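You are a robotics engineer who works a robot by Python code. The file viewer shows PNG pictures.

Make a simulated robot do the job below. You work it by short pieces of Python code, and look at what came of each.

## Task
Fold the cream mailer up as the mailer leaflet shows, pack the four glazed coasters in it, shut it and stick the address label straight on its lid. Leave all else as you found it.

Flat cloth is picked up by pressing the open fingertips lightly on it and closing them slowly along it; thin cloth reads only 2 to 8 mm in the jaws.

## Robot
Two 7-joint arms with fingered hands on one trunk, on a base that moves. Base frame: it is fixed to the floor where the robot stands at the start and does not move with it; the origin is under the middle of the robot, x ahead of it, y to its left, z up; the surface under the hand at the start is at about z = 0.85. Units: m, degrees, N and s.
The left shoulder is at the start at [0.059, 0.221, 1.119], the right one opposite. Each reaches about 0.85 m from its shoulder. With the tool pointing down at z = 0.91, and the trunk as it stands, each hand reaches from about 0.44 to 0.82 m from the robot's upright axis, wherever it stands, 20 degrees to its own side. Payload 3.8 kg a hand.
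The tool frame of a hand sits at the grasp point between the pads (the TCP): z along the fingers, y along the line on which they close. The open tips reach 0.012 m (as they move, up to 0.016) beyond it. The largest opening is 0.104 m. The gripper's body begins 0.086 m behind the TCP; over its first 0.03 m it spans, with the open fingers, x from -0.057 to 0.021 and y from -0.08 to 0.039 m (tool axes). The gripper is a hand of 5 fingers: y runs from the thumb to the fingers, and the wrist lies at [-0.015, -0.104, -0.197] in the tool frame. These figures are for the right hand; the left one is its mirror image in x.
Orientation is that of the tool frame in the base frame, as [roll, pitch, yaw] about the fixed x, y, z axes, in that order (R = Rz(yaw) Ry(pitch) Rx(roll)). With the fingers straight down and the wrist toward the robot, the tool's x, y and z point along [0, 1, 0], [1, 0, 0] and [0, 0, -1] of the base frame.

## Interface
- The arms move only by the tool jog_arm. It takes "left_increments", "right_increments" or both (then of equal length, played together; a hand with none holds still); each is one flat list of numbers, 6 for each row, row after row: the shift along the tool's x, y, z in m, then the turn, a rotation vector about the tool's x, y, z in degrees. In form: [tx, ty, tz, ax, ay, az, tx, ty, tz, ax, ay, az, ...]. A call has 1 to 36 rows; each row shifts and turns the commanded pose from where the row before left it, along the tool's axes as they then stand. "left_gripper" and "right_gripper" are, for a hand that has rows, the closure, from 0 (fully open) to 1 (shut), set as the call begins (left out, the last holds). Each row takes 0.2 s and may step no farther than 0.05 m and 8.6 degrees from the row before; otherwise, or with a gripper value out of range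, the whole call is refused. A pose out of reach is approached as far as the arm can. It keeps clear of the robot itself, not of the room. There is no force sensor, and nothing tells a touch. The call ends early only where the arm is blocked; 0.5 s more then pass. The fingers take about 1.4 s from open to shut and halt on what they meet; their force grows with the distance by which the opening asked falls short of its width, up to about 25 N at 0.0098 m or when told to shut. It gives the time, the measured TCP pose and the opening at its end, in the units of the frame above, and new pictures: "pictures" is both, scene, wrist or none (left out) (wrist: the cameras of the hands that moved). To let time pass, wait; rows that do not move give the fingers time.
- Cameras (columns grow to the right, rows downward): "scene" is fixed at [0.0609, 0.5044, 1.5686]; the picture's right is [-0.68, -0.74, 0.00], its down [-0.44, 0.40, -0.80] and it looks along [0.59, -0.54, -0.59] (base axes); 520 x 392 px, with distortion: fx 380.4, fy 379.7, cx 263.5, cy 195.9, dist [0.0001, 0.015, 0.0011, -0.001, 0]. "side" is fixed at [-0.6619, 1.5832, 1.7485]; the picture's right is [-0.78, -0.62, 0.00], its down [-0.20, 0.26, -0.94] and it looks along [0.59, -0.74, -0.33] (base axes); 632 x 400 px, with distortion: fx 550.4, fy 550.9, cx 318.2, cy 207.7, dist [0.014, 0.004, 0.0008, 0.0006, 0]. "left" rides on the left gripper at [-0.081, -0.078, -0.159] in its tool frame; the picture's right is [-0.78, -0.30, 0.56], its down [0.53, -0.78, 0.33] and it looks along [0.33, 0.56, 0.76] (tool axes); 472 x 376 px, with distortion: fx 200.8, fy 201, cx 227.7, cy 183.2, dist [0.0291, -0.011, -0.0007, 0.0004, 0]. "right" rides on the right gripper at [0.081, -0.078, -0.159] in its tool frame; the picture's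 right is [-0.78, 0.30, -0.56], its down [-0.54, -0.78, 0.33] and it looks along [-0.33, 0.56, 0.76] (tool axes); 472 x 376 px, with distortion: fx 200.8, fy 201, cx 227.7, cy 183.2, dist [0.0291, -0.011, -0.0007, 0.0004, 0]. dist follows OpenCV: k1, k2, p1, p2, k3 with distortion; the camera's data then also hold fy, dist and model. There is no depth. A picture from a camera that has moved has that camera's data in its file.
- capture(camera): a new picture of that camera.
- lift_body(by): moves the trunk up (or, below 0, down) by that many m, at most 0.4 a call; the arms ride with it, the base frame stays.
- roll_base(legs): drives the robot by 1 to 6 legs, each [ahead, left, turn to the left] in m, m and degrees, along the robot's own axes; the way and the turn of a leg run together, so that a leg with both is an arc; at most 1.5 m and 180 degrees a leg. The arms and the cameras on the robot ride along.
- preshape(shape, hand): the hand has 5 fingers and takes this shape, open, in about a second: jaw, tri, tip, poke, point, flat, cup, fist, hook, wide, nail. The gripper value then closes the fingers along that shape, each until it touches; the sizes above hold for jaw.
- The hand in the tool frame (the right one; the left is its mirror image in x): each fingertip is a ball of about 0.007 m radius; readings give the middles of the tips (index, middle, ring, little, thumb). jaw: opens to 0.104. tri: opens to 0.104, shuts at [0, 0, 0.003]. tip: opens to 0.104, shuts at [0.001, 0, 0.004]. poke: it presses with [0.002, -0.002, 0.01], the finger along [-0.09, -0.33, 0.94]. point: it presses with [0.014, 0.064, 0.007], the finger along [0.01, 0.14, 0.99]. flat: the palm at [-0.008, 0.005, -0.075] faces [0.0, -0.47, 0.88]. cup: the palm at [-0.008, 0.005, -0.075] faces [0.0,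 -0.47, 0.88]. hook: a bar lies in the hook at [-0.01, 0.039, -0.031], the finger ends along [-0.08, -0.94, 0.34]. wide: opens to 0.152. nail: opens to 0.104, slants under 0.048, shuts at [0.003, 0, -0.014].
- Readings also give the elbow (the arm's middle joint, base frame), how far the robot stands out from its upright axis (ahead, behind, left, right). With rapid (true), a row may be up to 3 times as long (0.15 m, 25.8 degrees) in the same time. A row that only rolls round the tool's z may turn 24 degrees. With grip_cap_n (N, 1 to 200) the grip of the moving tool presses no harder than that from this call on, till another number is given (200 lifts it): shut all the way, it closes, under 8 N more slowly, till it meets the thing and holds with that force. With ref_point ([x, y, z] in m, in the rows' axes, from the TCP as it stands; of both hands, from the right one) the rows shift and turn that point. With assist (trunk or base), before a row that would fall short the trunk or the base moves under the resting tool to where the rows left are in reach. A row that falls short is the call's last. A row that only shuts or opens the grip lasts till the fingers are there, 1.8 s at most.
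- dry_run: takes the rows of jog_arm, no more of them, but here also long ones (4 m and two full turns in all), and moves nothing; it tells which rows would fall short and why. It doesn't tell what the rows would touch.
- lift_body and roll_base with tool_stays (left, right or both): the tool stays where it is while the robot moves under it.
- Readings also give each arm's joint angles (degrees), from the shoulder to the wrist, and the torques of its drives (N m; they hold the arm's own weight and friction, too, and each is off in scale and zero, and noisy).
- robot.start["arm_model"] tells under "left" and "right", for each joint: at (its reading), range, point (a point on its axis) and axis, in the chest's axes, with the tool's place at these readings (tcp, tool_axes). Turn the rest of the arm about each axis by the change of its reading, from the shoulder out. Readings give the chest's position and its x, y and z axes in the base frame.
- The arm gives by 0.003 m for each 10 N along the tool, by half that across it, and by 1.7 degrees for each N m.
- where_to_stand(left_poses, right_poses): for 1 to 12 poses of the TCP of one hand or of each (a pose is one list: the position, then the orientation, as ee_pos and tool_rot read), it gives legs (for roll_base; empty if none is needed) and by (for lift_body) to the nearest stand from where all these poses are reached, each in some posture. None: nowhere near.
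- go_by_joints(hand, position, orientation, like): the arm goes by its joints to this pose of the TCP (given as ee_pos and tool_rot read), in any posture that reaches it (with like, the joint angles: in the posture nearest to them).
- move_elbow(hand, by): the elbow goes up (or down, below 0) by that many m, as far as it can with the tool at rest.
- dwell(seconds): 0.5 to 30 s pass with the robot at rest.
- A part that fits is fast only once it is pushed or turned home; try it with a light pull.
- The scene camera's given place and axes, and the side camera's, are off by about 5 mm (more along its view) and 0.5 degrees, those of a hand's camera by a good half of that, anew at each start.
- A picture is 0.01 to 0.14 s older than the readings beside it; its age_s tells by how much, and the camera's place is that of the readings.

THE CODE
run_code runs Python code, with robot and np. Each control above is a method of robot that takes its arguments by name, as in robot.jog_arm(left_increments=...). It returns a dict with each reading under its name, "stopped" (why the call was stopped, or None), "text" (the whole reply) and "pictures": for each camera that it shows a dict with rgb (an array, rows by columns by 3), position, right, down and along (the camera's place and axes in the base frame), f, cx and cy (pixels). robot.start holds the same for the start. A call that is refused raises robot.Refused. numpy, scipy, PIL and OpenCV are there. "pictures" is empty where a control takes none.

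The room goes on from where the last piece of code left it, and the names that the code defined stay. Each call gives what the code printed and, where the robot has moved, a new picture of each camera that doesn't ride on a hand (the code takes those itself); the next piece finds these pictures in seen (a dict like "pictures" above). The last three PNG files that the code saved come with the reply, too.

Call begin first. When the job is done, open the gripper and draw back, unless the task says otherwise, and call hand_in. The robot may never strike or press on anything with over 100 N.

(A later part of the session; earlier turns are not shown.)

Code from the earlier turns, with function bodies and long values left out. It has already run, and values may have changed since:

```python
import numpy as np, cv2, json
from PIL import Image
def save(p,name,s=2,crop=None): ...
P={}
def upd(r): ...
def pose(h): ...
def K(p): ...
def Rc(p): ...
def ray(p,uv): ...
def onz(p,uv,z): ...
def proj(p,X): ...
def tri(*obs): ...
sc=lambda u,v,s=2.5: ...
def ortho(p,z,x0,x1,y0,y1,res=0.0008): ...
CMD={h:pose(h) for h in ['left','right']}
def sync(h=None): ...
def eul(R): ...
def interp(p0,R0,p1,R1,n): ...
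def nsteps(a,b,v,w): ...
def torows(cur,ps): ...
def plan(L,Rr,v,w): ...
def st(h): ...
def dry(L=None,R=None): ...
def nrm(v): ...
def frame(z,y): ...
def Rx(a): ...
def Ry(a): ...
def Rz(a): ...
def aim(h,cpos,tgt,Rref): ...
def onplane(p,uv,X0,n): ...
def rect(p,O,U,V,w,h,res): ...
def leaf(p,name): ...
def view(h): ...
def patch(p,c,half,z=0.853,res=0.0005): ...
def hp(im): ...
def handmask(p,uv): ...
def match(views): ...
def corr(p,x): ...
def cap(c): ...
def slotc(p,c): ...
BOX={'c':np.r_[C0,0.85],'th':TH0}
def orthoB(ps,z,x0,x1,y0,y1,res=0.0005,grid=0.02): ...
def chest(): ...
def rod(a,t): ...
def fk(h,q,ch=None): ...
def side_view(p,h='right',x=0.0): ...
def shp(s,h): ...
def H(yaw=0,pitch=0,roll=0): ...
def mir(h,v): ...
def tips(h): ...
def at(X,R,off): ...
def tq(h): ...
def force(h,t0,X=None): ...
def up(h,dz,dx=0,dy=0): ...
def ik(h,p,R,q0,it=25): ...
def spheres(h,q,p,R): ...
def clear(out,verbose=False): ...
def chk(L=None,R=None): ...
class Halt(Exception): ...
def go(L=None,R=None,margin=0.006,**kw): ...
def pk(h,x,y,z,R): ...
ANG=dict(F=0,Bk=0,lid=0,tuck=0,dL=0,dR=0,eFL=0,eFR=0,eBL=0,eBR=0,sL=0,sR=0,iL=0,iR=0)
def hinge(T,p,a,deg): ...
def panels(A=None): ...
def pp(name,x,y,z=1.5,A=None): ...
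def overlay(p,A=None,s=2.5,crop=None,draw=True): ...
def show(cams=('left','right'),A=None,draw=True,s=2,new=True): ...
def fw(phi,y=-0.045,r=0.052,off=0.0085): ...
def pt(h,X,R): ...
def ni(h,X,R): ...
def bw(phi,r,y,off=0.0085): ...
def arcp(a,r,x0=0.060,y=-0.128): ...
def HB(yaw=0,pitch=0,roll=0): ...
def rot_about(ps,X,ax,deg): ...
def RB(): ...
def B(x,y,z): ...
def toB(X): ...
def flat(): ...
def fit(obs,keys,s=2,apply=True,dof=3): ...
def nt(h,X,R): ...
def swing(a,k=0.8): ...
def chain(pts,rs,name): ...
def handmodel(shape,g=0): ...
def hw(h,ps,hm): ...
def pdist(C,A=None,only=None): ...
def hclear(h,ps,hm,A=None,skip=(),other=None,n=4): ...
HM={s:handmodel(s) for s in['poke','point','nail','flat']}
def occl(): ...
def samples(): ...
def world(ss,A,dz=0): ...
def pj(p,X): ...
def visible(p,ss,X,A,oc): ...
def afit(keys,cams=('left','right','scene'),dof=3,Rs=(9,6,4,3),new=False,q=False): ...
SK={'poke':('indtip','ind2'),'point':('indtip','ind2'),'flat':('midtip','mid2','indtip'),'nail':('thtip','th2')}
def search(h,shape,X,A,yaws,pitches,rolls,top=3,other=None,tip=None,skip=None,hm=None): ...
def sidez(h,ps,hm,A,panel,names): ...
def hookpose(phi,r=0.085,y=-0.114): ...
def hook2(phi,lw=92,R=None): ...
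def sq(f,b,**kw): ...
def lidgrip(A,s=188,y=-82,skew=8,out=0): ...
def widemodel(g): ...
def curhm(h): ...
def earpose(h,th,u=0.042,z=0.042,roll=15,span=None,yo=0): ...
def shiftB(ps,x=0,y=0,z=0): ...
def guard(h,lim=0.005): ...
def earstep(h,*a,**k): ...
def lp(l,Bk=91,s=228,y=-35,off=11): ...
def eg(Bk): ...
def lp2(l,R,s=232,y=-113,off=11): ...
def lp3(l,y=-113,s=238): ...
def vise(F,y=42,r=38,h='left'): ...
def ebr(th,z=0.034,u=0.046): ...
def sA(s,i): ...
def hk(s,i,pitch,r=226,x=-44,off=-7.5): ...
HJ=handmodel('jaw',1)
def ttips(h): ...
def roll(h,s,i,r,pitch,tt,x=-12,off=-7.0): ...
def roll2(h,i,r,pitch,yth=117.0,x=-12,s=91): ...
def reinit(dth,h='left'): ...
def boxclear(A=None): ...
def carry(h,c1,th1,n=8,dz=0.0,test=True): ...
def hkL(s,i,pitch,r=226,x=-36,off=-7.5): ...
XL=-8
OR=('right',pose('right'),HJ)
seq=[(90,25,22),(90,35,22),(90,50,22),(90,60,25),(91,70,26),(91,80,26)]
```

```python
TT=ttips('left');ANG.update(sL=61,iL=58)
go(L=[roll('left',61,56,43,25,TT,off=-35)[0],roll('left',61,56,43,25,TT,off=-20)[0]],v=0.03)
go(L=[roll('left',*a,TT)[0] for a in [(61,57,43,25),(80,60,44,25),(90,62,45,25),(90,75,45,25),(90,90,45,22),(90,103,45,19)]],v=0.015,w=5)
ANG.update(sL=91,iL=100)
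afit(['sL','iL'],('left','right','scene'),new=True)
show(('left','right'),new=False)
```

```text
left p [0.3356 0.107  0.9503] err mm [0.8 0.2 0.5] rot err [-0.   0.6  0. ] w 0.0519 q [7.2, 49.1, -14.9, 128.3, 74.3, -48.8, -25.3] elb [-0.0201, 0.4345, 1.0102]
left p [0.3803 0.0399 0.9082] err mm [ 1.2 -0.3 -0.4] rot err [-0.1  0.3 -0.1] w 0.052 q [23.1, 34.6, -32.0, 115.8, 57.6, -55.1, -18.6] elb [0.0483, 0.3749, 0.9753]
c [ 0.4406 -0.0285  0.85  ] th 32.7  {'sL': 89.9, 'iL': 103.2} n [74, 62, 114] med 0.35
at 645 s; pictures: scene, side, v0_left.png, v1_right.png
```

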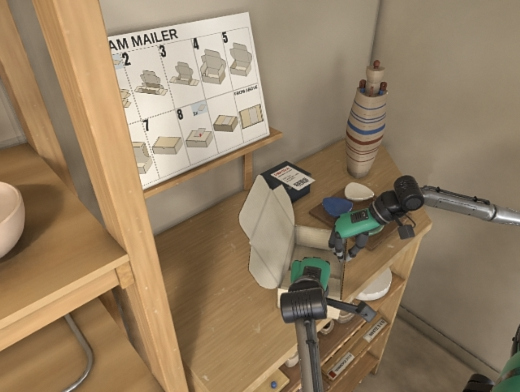

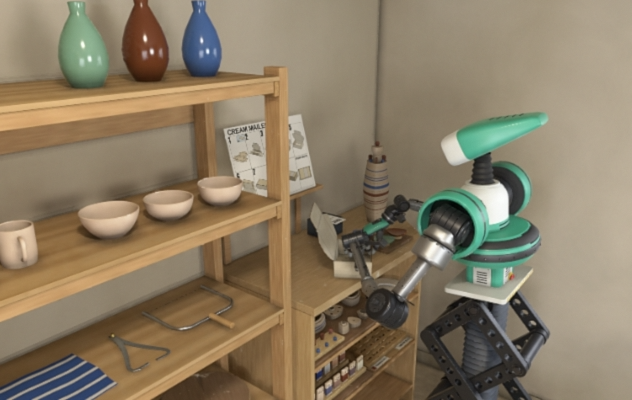

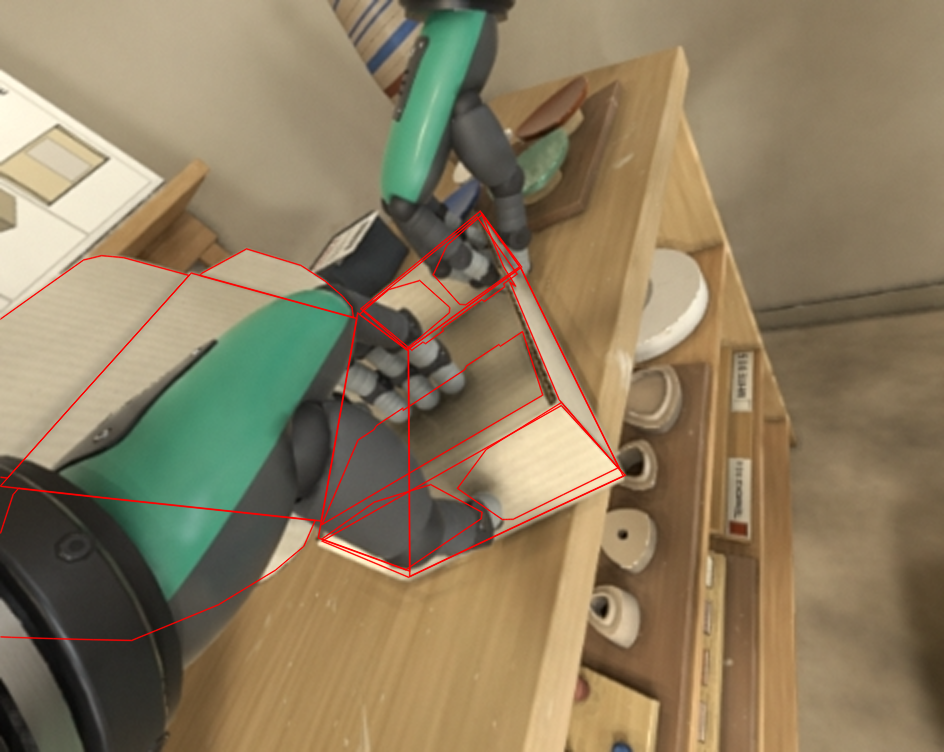

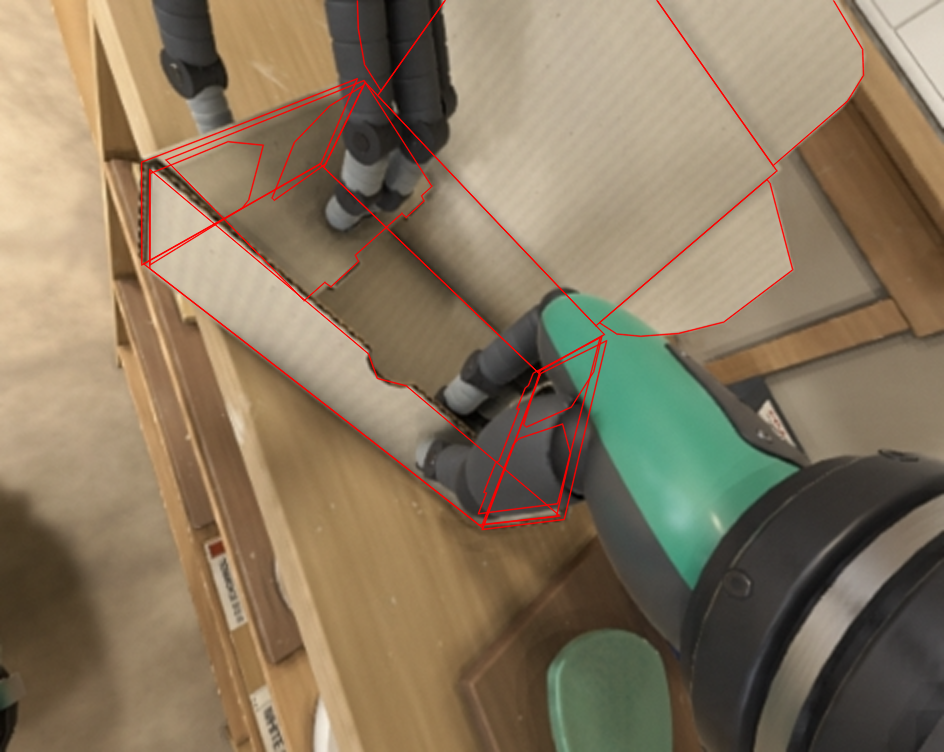

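```python
for a in [(112,45,15),(120,45,12),(128,45,9),(136,45,6),(143,45,3)]:
    ps,g,A,d=roll2('left',*a);go(L=ps,gl=g,v=0.012,w=4,cap=25,q=True);guard('left')
st('left')
Rl=HB(-93,0)
go(L=(B(-0.012,0.0945,0.029),Rl),gl=0.68,v=0.012);guard('left')
go(L=(B(-0.012,0.0950,0.0175),Rl),v=0.012);guard('left')
print(np.round([toB(t)*1000 for t in tips('left')],1))
cap('right');Image.fromarray(overlay(P['right'],None,5,(50,30,210,170),False)).save('a.png')
for g,y in[(0.78,0.099),(0.86,0.102),(1,0.103)]:
    go(L=(B(-0.012,y,0.0185),Rl),gl=g,v=0.008,cap=25);print(np.round([toB(t)*1000 for t in tips('left')],1)[:,1])
upd(robot.dwell(seconds=2));st('left')
cap('right');Image.fromarray(overlay(P['right'],None,5,(50,30,210,170),False)).save('b.png')
```

```text
left p [0.3799 0.0432 0.8878] err mm [-0.7  0.5  0.6] rot err [ 0.1  0.2 -0.2] w 0.0362 q [34.0, 30.1, -39.7, 109.5, 52.3, -71.2, -12.5] elb [0.0953, 0.3584, 0.9877]
left p [0.3795 0.0453 0.8796] err mm [0.  0.8 0.6] rot err [-0.4  0.2 -0.1] w 0.0306 q [35.8, 29.5, -41.0, 107.0, 54.2, -73.3, -15.5] elb [0.1028, 0.3499, 0.9935]
left p [0.3785 0.0438 0.8667] err mm [-0.7 -1.1 -0.8] rot err [-0.4  0.2 -0.1] w 0.0331 q [34.7, 29.6, -41.5, 106.1, 53.7, -71.6, -16.5] elb [0.0986, 0.3516, 0.9868]
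[[-20.1  71.   12.9]
 [ -3.6  69.7  13.1]
 [ 12.7  71.9  16.4]
 [ 28.9  70.5  27.9]
 [-11.8 117.5  13.6]]
left p [0.3773 0.0482 0.8676] err mm [ 0.2 -0.1 -0.9] rot err [-0.4  0.2 -0.1] w 0.0264 q [34.3, 30.3, -41.1, 106.7, 54.0, -71.6, -16.5] elb [0.0934, 0.3534, 0.9905]
[ 77.8  79.2  78.   76.4 114.9]
left p [0.3751 0.0519 0.8675] err mm [-0.3  1.1 -1. ] rot err [-0.3  0.3 -0.1] w 0.0209 q [34.0, 30.9, -40.8, 107.3, 54.3, -71.7, -16.7] elb [0.095, 0.3554, 0.9916]
[ 88.2  87.5  86.4  84.8 112.9]
left p [0.3753 0.0535 0.868 ] err mm [ 0.4  1.8 -0.5] rot err [ 0.1  0.5 -0.1] w 0.0125 q [34.0, 31.0, -40.8, 107.3, 54.2, -71.9, -16.5] elb [0.095, 0.3554, 0.9916]
[ 94.   93.3  91.3  90.2 111.4]
left p [0.375  0.0536 0.8675] err mm [ 0.1  1.9 -1. ] rot err [ 0.2  0.5 -0.2] w 0.0109 q [33.9, 31.0, -40.9, 107.3, 54.3, -71.9, -16.6] elb [0.095, 0.3554, 0.9916]
at 655 s; pictures: scene, side, a.png, b.png
```

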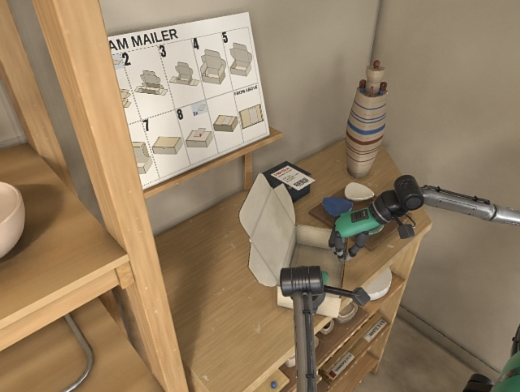

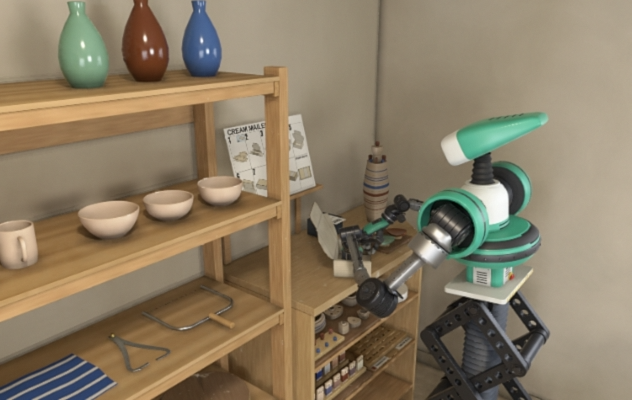

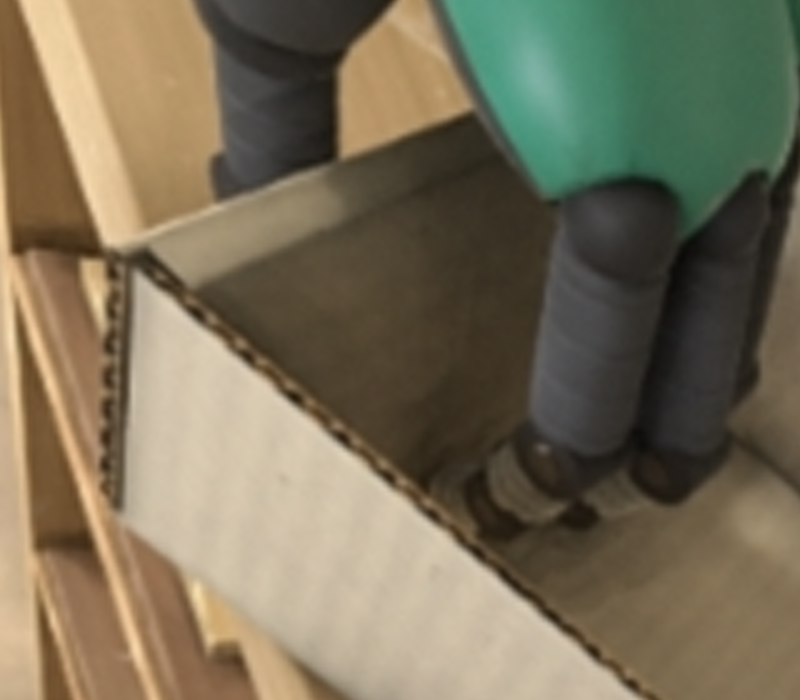

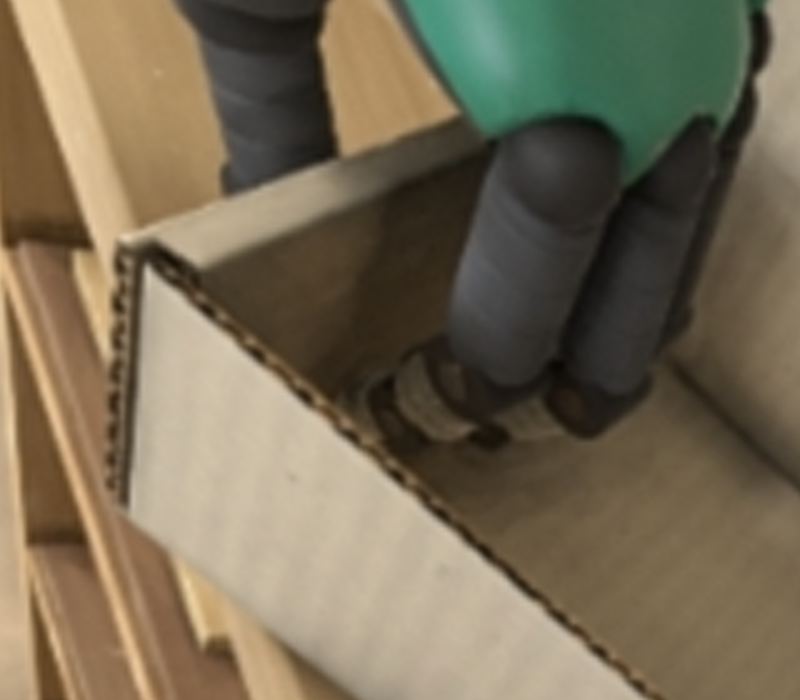

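```python
go(gl=0.72,cap=25)
go(L=(B(-0.012,0.103,0.10),Rl),v=0.025)
go(L=(B(-0.03,0.13,0.15),HB(-85,15)),v=0.04)
ANG.update(sL=90,iL=180,eFL=90,eBL=90)
afit(['sL','iL','F','Bk','lid'],('left','right','scene'),new=True)
Image.fromarray(overlay(P['right'],None,5,(50,30,210,170),False)).save('a.png')
Image.fromarray(overlay(P['left'],None,4,(170,110,370,310),False)).save('b.png')
Image.fromarray(overlay(P['scene'],None,7,(240,210,370,340),False)).save('c.png')
```

```text
left p [0.3744 0.0525 0.868 ] err mm [-0.5  0.8 -0.5] rot err [-0.1  0.4 -0.2] w 0.03 q [34.1, 30.8, -40.9, 107.3, 54.2, -71.8, -16.5] elb [0.094, 0.3594, 0.9868]
left p [0.3759 0.0516 0.9499] err mm [ 1.  -0.1 -0.1] rot err [-0.2  0.3 -0.2] w 0.0299 q [41.5, 30.4, -37.7, 112.2, 58.8, -81.8, -10.8] elb [0.1186, 0.3566, 1.0096]
left p [0.3449 0.0638 0.9993] err mm [-0.3 -0.8 -0.7] rot err [ 0.1  0.6 -0. ] w 0.0299 q [28.0, 37.6, -25.2, 130.0, 57.1, -72.3, -2.3] elb [0.06, 0.3926, 0.9951]
c [ 0.4428 -0.0285  0.85  ] th 32.1  {'sL': 88.6, 'iL': 177.5, 'F': 86.8, 'Bk': 88.0, 'lid': -28.1} n [77, 60, 83] med 0.30
at 659 s; pictures: scene, side, a.png, b.png, c.png
```

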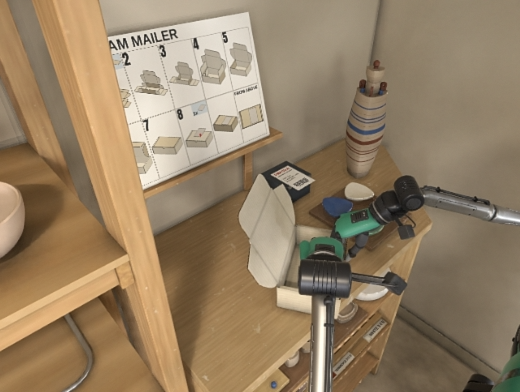

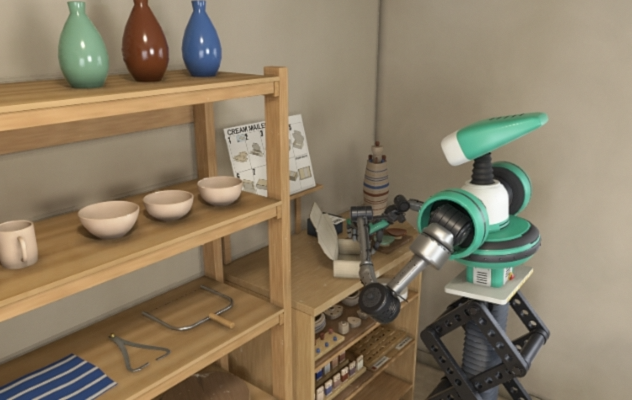

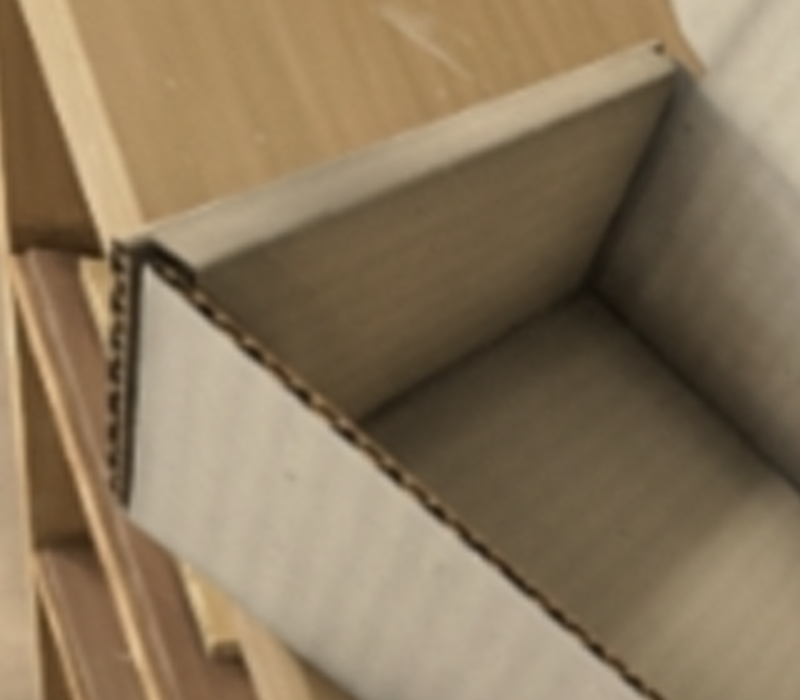

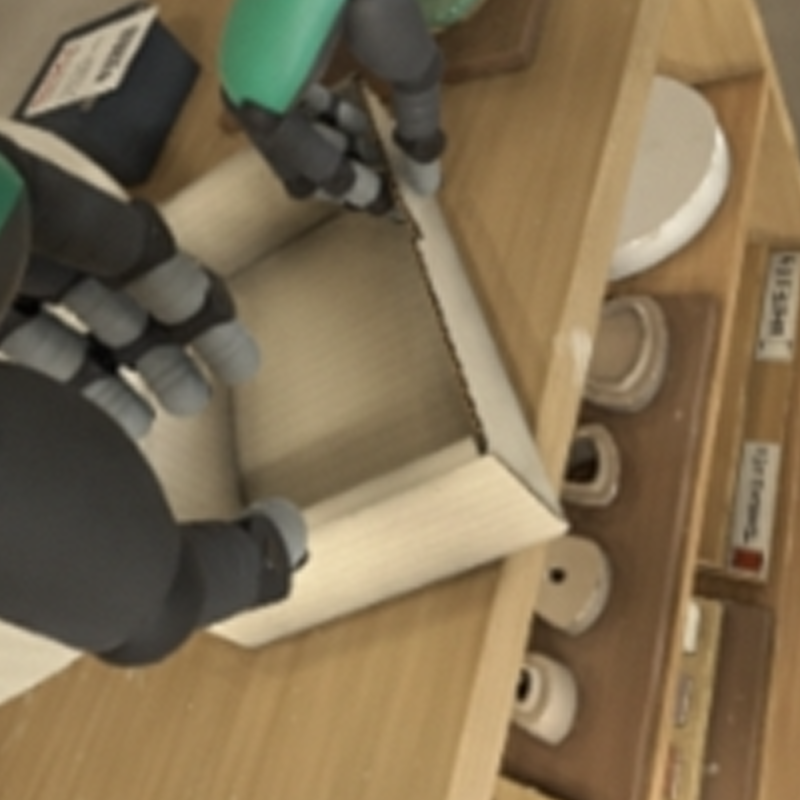

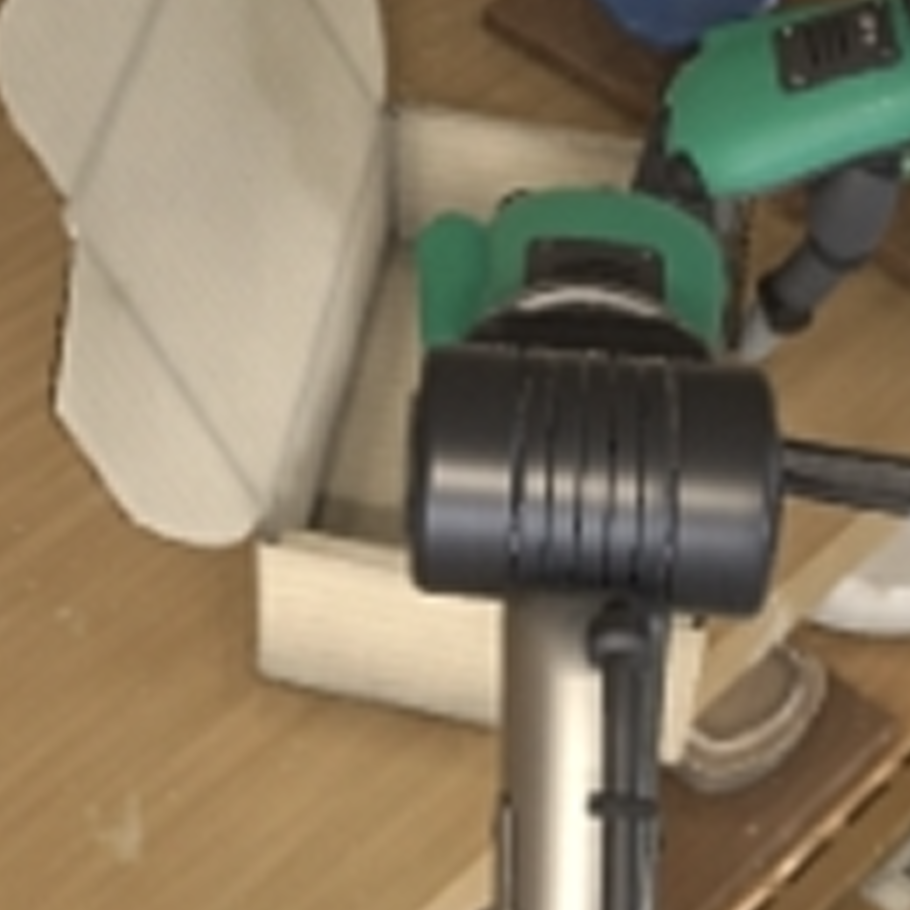

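```python
ANG.update(sL=90,iL=180,F=88.5,Bk=87,lid=-27)
LS=(np.array([0.35,0.22,1.03]),H(-60,15))
go(L=LS,v=0.05,w=8)
path=carry('right',(0.45,0.035),2,n=6)
print(chk(R=path))
go(R=path,v=0.025,w=4)
BOX['c']=np.array([0.45,0.035,0.85]);BOX['th']=2.
go(gr=0.7,cap=20)
go(R=up('right',0.075),v=0.03)
afit(['F','Bk','lid'],('left','right','scene'),new=True,Rs=(14,9,6,4,3))
show(('left','right','scene'),new=False)
```

```text
left p [0.3508 0.2217 1.0289] err mm [ 0.8  1.7 -1.1] rot err [-0.1  0.3 -0.1] w 0.0299 q [18.3, 52.0, 1.2, 119.5, 91.2, -77.0, -31.4] elb [0.014, 0.4522, 1.0363]
0.17 [(60, 'sR', 'coasters'), (61, 'floor', 'coasters'), (63, 'F', 'coasters')]
0.33 [(71, 'tuck', 'ledge'), (72, 'sR', 'coasters'), (73, 'floor', 'coasters')]
0.5 [(72, 'tuck', 'ledge'), (85, 'sR', 'coasters'), (86, 'floor', 'coasters')]
0.67 [(74, 'tuck', 'ledge'), (96, 'tuck', 'leaflet'), (98, 'dR', 'disp')]
0.83 [(77, 'tuck', 'ledge'), (99, 'tuck', 'leaflet'), (106, 'dR', 'disp')]
1.0 [(81, 'tuck', 'ledge'), (103, 'tuck', 'leaflet'), (115, 'dR', 'disp')]
{} {'right': array([ 32.,  23., -48., 117.,  10., -87.,  44.])}
{'right shelf': (0.301, 5, 'cam'), 'right ledge': (0.259, 0, 'palm'), 'right leaflet': (0.283, 0, 'palm'), 'right beam': (0.336, 0, 'palm'), 'right wall': (0.359, 0, 'palm'), 'right table': (0.103, 0, 'palm'), 'right disp': (0.197, 0, 'palm'), 'right vase': (0.311, 0, 'wrist'), 'right coasters': (0.107, 0, 'palm'), 'arms': (0.148, 5, 'palm-cam')}
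right p [ 0.3885 -0.0095  0.8938] err mm [-0.7 -0.8  1.2] rot err [ 0.  -0.1  0.3] w 0.0001 q [31.8, 22.8, -47.4, 117.4, 9.4, -87.1, 43.7] elb [0.1174, -0.3112, 0.9679]
right p [ 0.389  -0.0093  0.8936] err mm [-0.2 -0.6  1. ] rot err [ 0.  -0.1  0.3] w 0.0321 q [31.9, 22.7, -47.4, 117.3, 9.4, -87.0, 43.7] elb [0.1174, -0.3112, 0.9679]
right p [ 0.3875 -0.0087  0.9686] err mm [-1.7  0.   1. ] rot err [ 0.  -0.1  0.3] w 0.0325 q [38.7, 19.2, -43.3, 121.1, 14.3, -98.6, 41.3] elb [0.15, -0.2931, 0.9817]
c [0.4476 0.0381 0.85  ] th 4.5  {'F': 86.4, 'Bk': 87.1, 'lid': -26.5} n [112, 81, 103] med 0.31
at 665 s; pictures: scene, side, v0_left.png, v1_right.png, v2_scene.png
```

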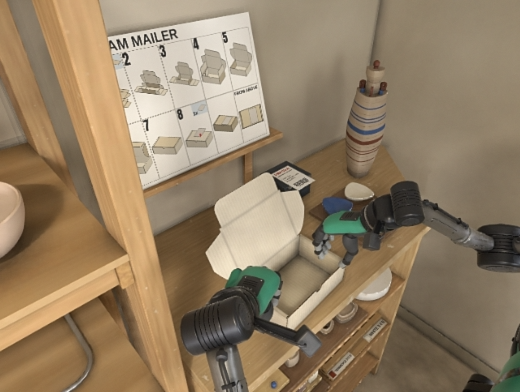

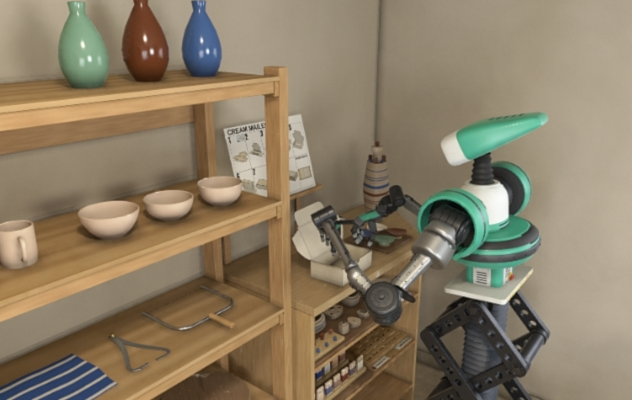

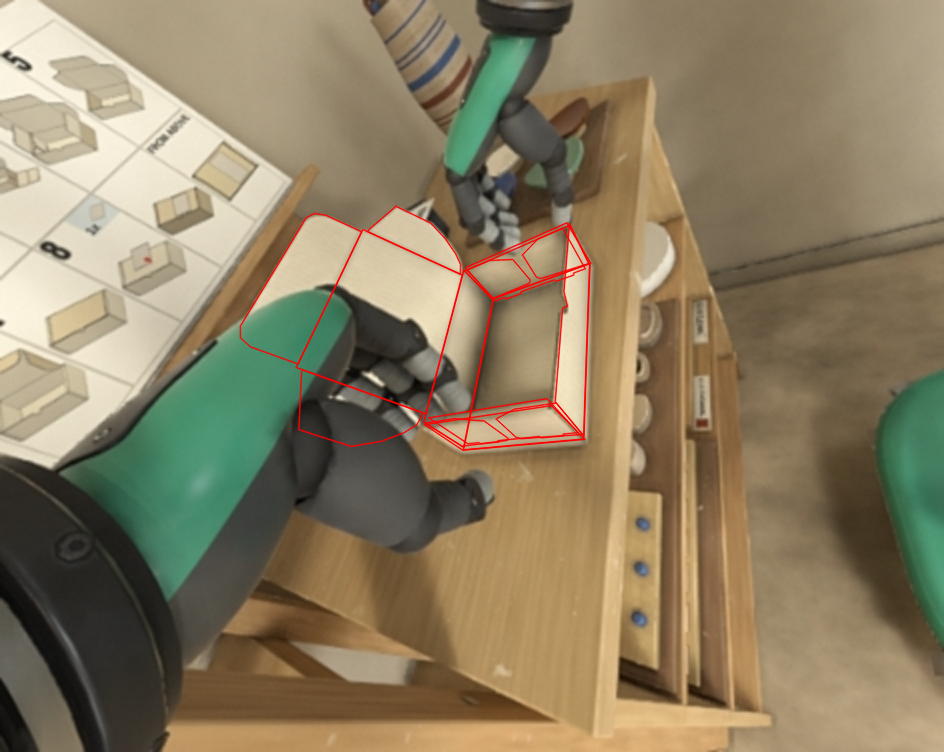

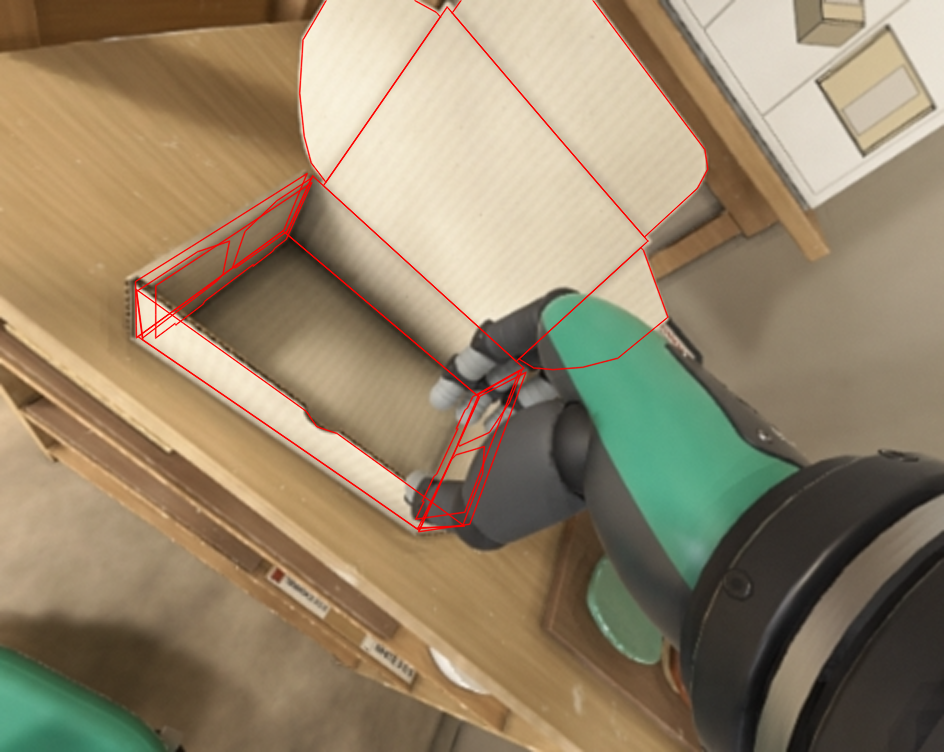

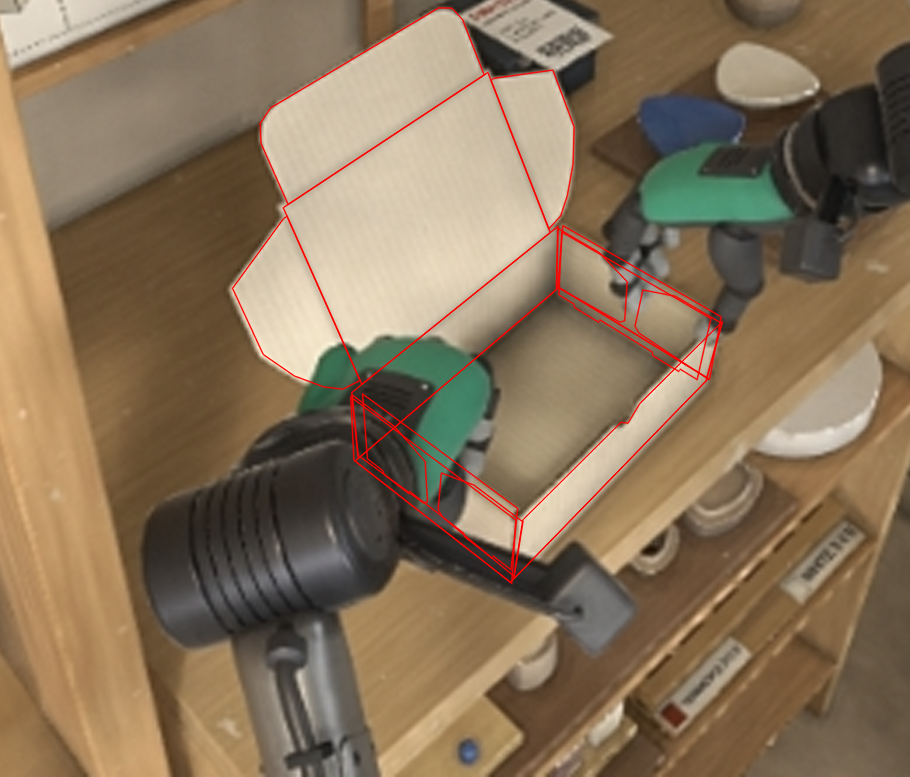

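```python
CV=[]
go(gr=0.9)
go(R=[(np.array([0.40,-0.12,1.0]),H(20,0)),(np.array([0.54,-0.29,0.945]),H(45,0))],v=0.05,w=8)
CV.append(dict(cap('right')))
go(R=(np.array([0.52,-0.34,0.945]),H(0,0)),v=0.05,w=8)
CV.append(dict(cap('right')))
go(R=(np.array([0.53,-0.22,0.945]),H(85,0)),v=0.05,w=8)
CV.append(dict(cap('right')))
for i,p in enumerate(CV): Image.fromarray(cv2.resize(p['rgb'],None,fx=2.2,fy=2.2,interpolation=cv2.INTER_CUBIC)).save('c%d.png'%i)
```

```text
right p [ 0.3872 -0.0086  0.9684] err mm [-2.   0.1  0.8] rot err [ 0.  -0.1  0.3] w 0.0118 q [38.7, 19.2, -43.3, 121.1, 14.3, -98.6, 41.3] elb [0.15, -0.2931, 0.9817]
right p [ 0.5396 -0.2913  0.9477] err mm [-0.4 -1.3  2.7] rot err [-0.   0.   0.5] w 0.0101 q [49.0, 37.8, -18.4, 73.1, 65.4, -80.3, -37.6] elb [0.1629, -0.3895, 1.0546]
right p [ 0.5203 -0.3411  0.9473] err mm [ 0.3 -1.1  2.3] rot err [-0.  -0.1 -0. ] w 0.0101 q [35.3, 43.7, -13.2, 93.3, 39.9, -77.3, 14.1] elb [0.1113, -0.4121, 1.034]
right p [ 0.5294 -0.2182  0.9468] err mm [-0.6  1.8  1.8] rot err [ 0.1 -0.1  0.5] w 0.0101 q [62.3, 27.9, -27.0, 54.9, 75.3, -95.4, -73.3] elb [0.2154, -0.3386, 1.0859]
at 673 s; pictures: scene, side, c0.png, c1.png, c2.png
```

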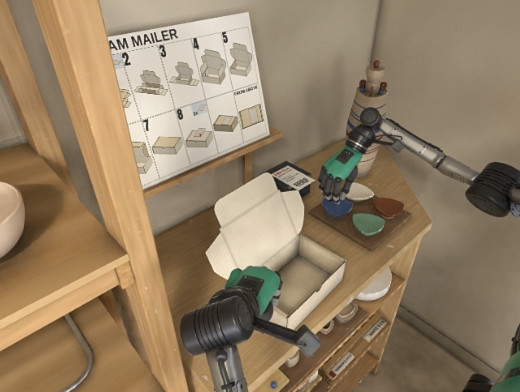

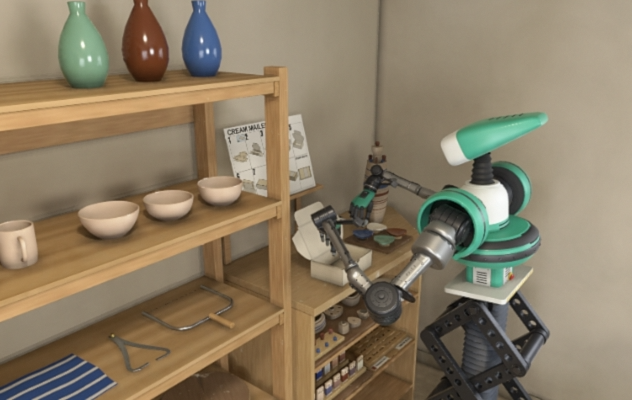

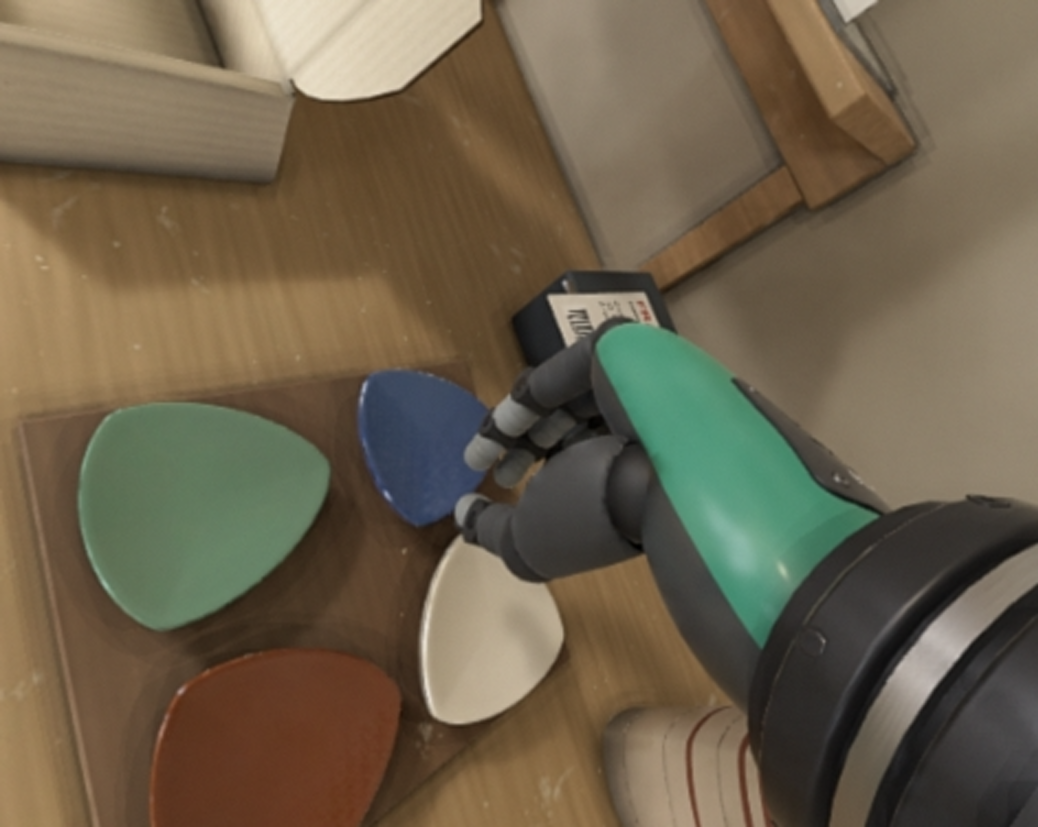

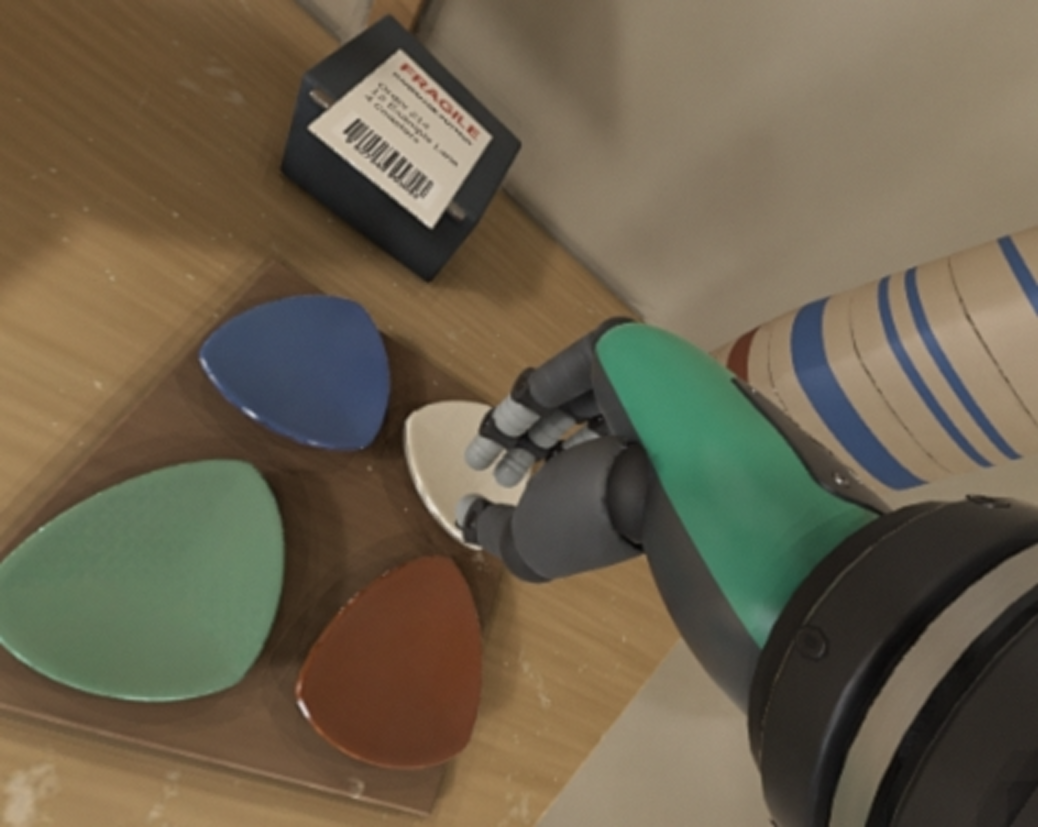

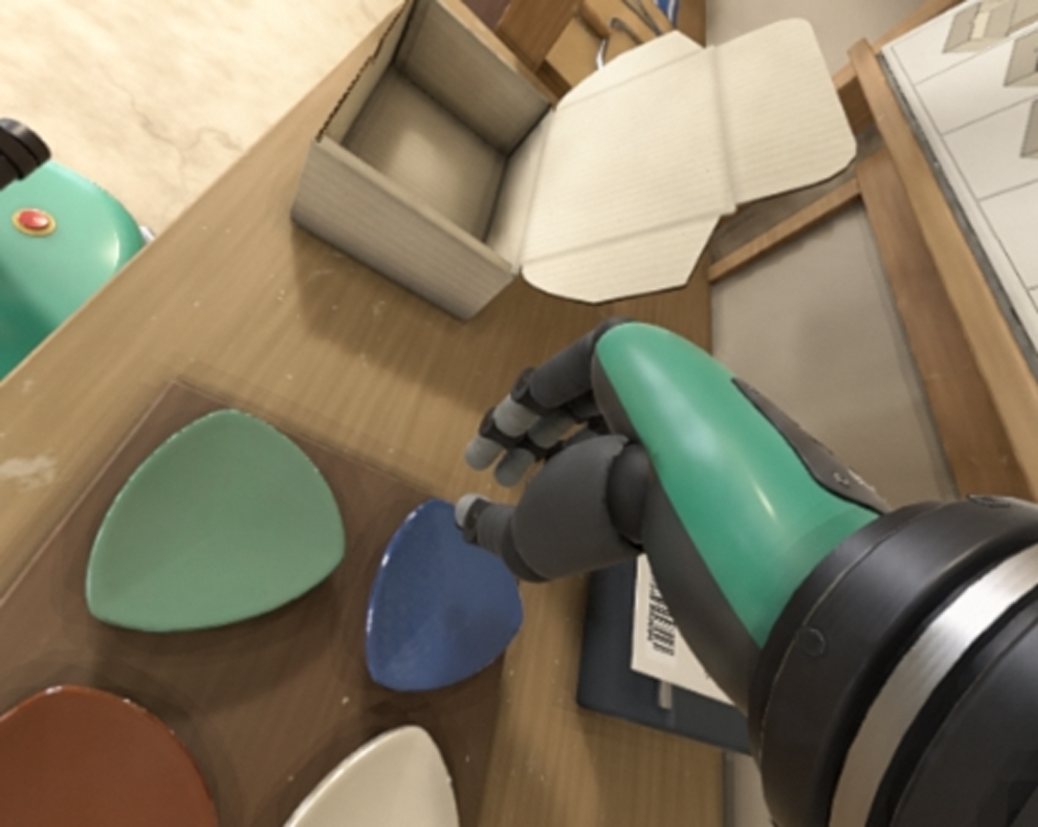

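```python
def ortho(p,z,x0,x1,y0,y1,res=0.0005,grid=0.02):
    im=rect(p,np.array([x1,y1,z]),np.array([0,-1.,0]),np.array([-1.,0,0]),y1-y0,x1-x0,res)
    if grid:
      for xx in np.arange(np.ceil(x0/grid)*grid,x1,grid):
        r=int(round((x1-xx)/res));cv2.putText(im,'%d'%round(xx*1000),(0,r+4),0,.35,(255,255,0),1)
        for yy in np.arange(np.ceil(y0/grid)*grid,y1,grid): cv2.drawMarker(im,(int(round((y1-yy)/res)),r),(255,255,0),cv2.MARKER_CROSS,4,1)
      for yy in np.arange(np.ceil(y0/grid)*grid,y1,grid): cv2.putText(im,'%d'%round(yy*1000),(int(round((y1-yy)/res))-14,10),0,.35,(255,255,0),1)
    return im
Image.fromarray(np.hstack([ortho(p,0.888,0.39,0.63,-0.43,-0.19) for p in CV])).save('a.png')
low=(np.array([0.43,-0.39,0.935]),H(30,72))
print(chk(R=[(np.array([0.47,-0.30,0.97]),H(45,20)),low]))
go(R=[(np.array([0.47,-0.30,0.97]),H(45,20)),low],v=0.05,w=8)
CV.append(dict(cap('right')));print(CV[-1]['position'])
Image.fromarray(cv2.resize(CV[-1]['rgb'],None,fx=2.5,fy=2.5,interpolation=cv2.INTER_CUBIC)).save('b.png')
```

```text
{} {'right': array([  4.,  13.,  40.,  82., 121., -69., -97.])}
{'right shelf': (0.542, 0, 'palm'), 'right ledge': (0.137, 0, 'palm'), 'right leaflet': (0.169, 0, 'palm'), 'right beam': (0.217, 0, 'palm'), 'right wall': (0.239, 0, 'palm'), 'right table': (0.042, 16, 'flange'), 'right disp': (0.109, 0, 'palm'), 'right vase': (0.058, 0, 'wrist'), 'right coasters': (0.059, 16, 'palm'), 'arms': (0.44, 0, 'palm-palm')}
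right p [ 0.4287 -0.3908  0.9361] err mm [-1.3 -0.8  1.1] rot err [-0.1 -0.6 -0.1] w 0.0101 q [5.0, 12.3, 40.9, 82.0, 119.7, -70.5, -97.3] elb [-0.002, -0.302, 0.9245]
[ 0.2398 -0.4127  0.9087]
at 676 s; pictures: scene, side, a.png, b.png
```

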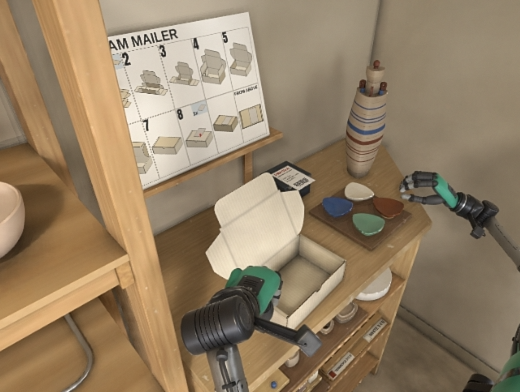

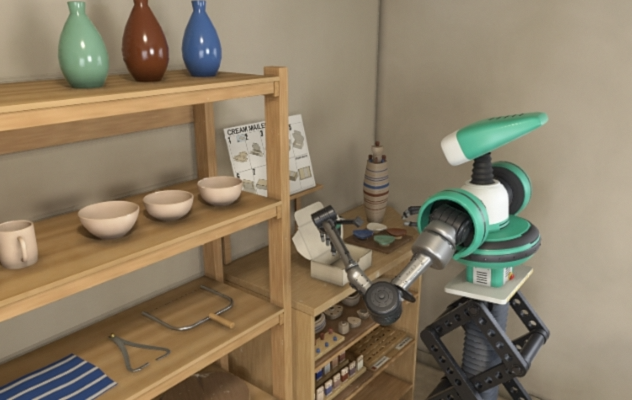

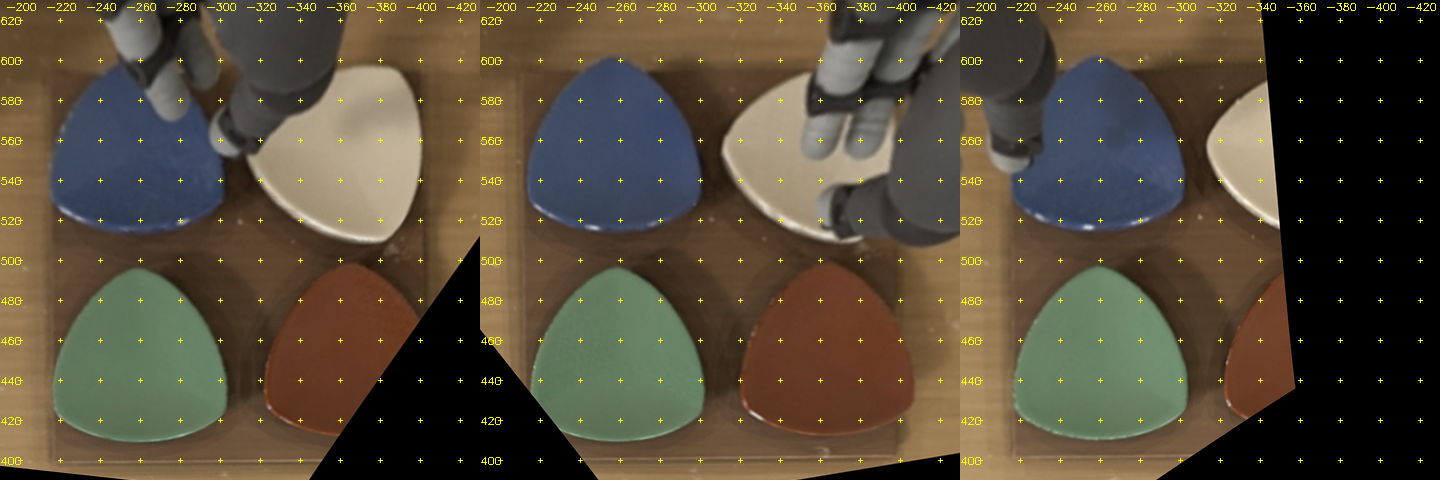

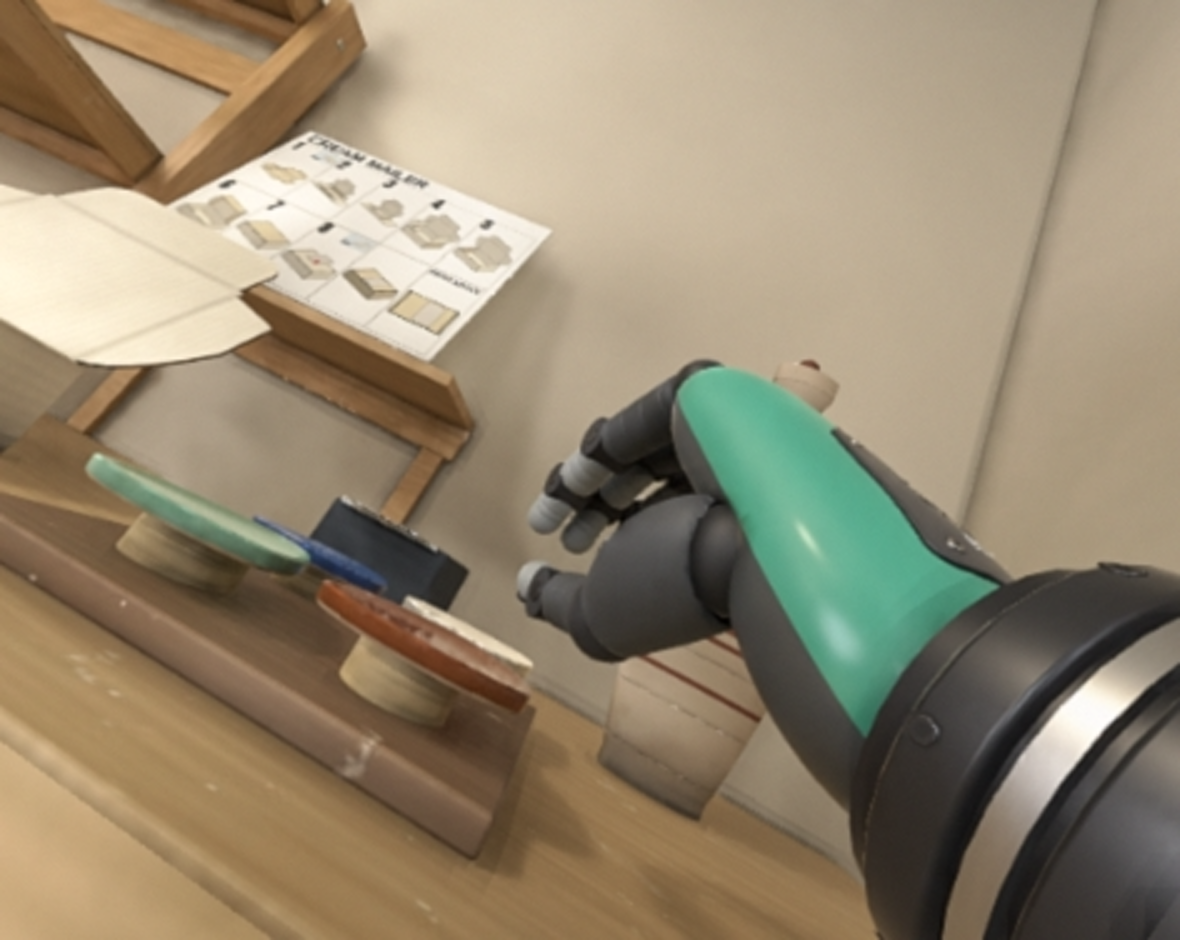

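```python
p=CV[3]
im=rect(p,np.array([0.43,-0.19,0.92]),np.array([0,-1.,0]),np.array([0,0,-1.]),0.25,0.08,0.0002)
for z in np.arange(0.85,0.92,0.01):
    r=int(round((0.92-z)/0.0002));cv2.line(im,(0,r),(25,r),(255,0,0),1);cv2.putText(im,'%d'%round(z*1000),(28,r+4),0,.4,(255,0,0),1)
    for c in range(100,1250,100): cv2.drawMarker(im,(c,r),(255,0,0),cv2.MARKER_CROSS,4,1)
Image.fromarray(im).save('a.png')
def reul(c,phi,W=0.086,rc=0.006,n=20):
    "rounded Reuleaux outline"
    a=W-2*rc;Rr_=a/np.sqrt(3);V=[c+Rr_*np.array([np.cos(phi+k*2*np.pi/3),np.sin(phi+k*2*np.pi/3)]) for k in range(3)];o=[]
    for k in range(3):
        b=phi+k*2*np.pi/3
        for t in np.linspace(-np.pi/6,np.pi/6,4): o.append(V[k]+rc*np.array([np.cos(b+t),np.sin(b+t)]))
        j=(k+2)%3;b2=phi+j*2*np.pi/3+np.pi
        for t in np.linspace(-np.pi/6,np.pi/6,n)[1:-1]: o.append(V[j]+(a+rc)*np.array([np.cos(b2+t),np.sin(b2+t)]))
    return np.array(o)
CO=dict(green=[0.447,-0.259,0.],blue=[0.552,-0.258,0.],red=[0.450,-0.364,0.],white=[0.555,-0.362,np.radians(88)])
ims=[]
for p in CV[:3]:
    im=ortho(p,0.888,0.39,0.63,-0.43,-0.19,grid=0)
    for k,(x,y,ph) in CO.items():
        o=reul(np.array([x,y]),ph);uv=np.c_[(-0.19-o[:,1])/0.0005,(0.63-o[:,0])/0.0005];cv2.polylines(im,[np.int32(uv*16)],True,(255,255,0),1,cv2.LINE_AA,4)
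    ims.append(im)
Image.fromarray(np.hstack(ims)).save('b.png')
```

```text
at 676 s; pictures: a.png, b.png
```

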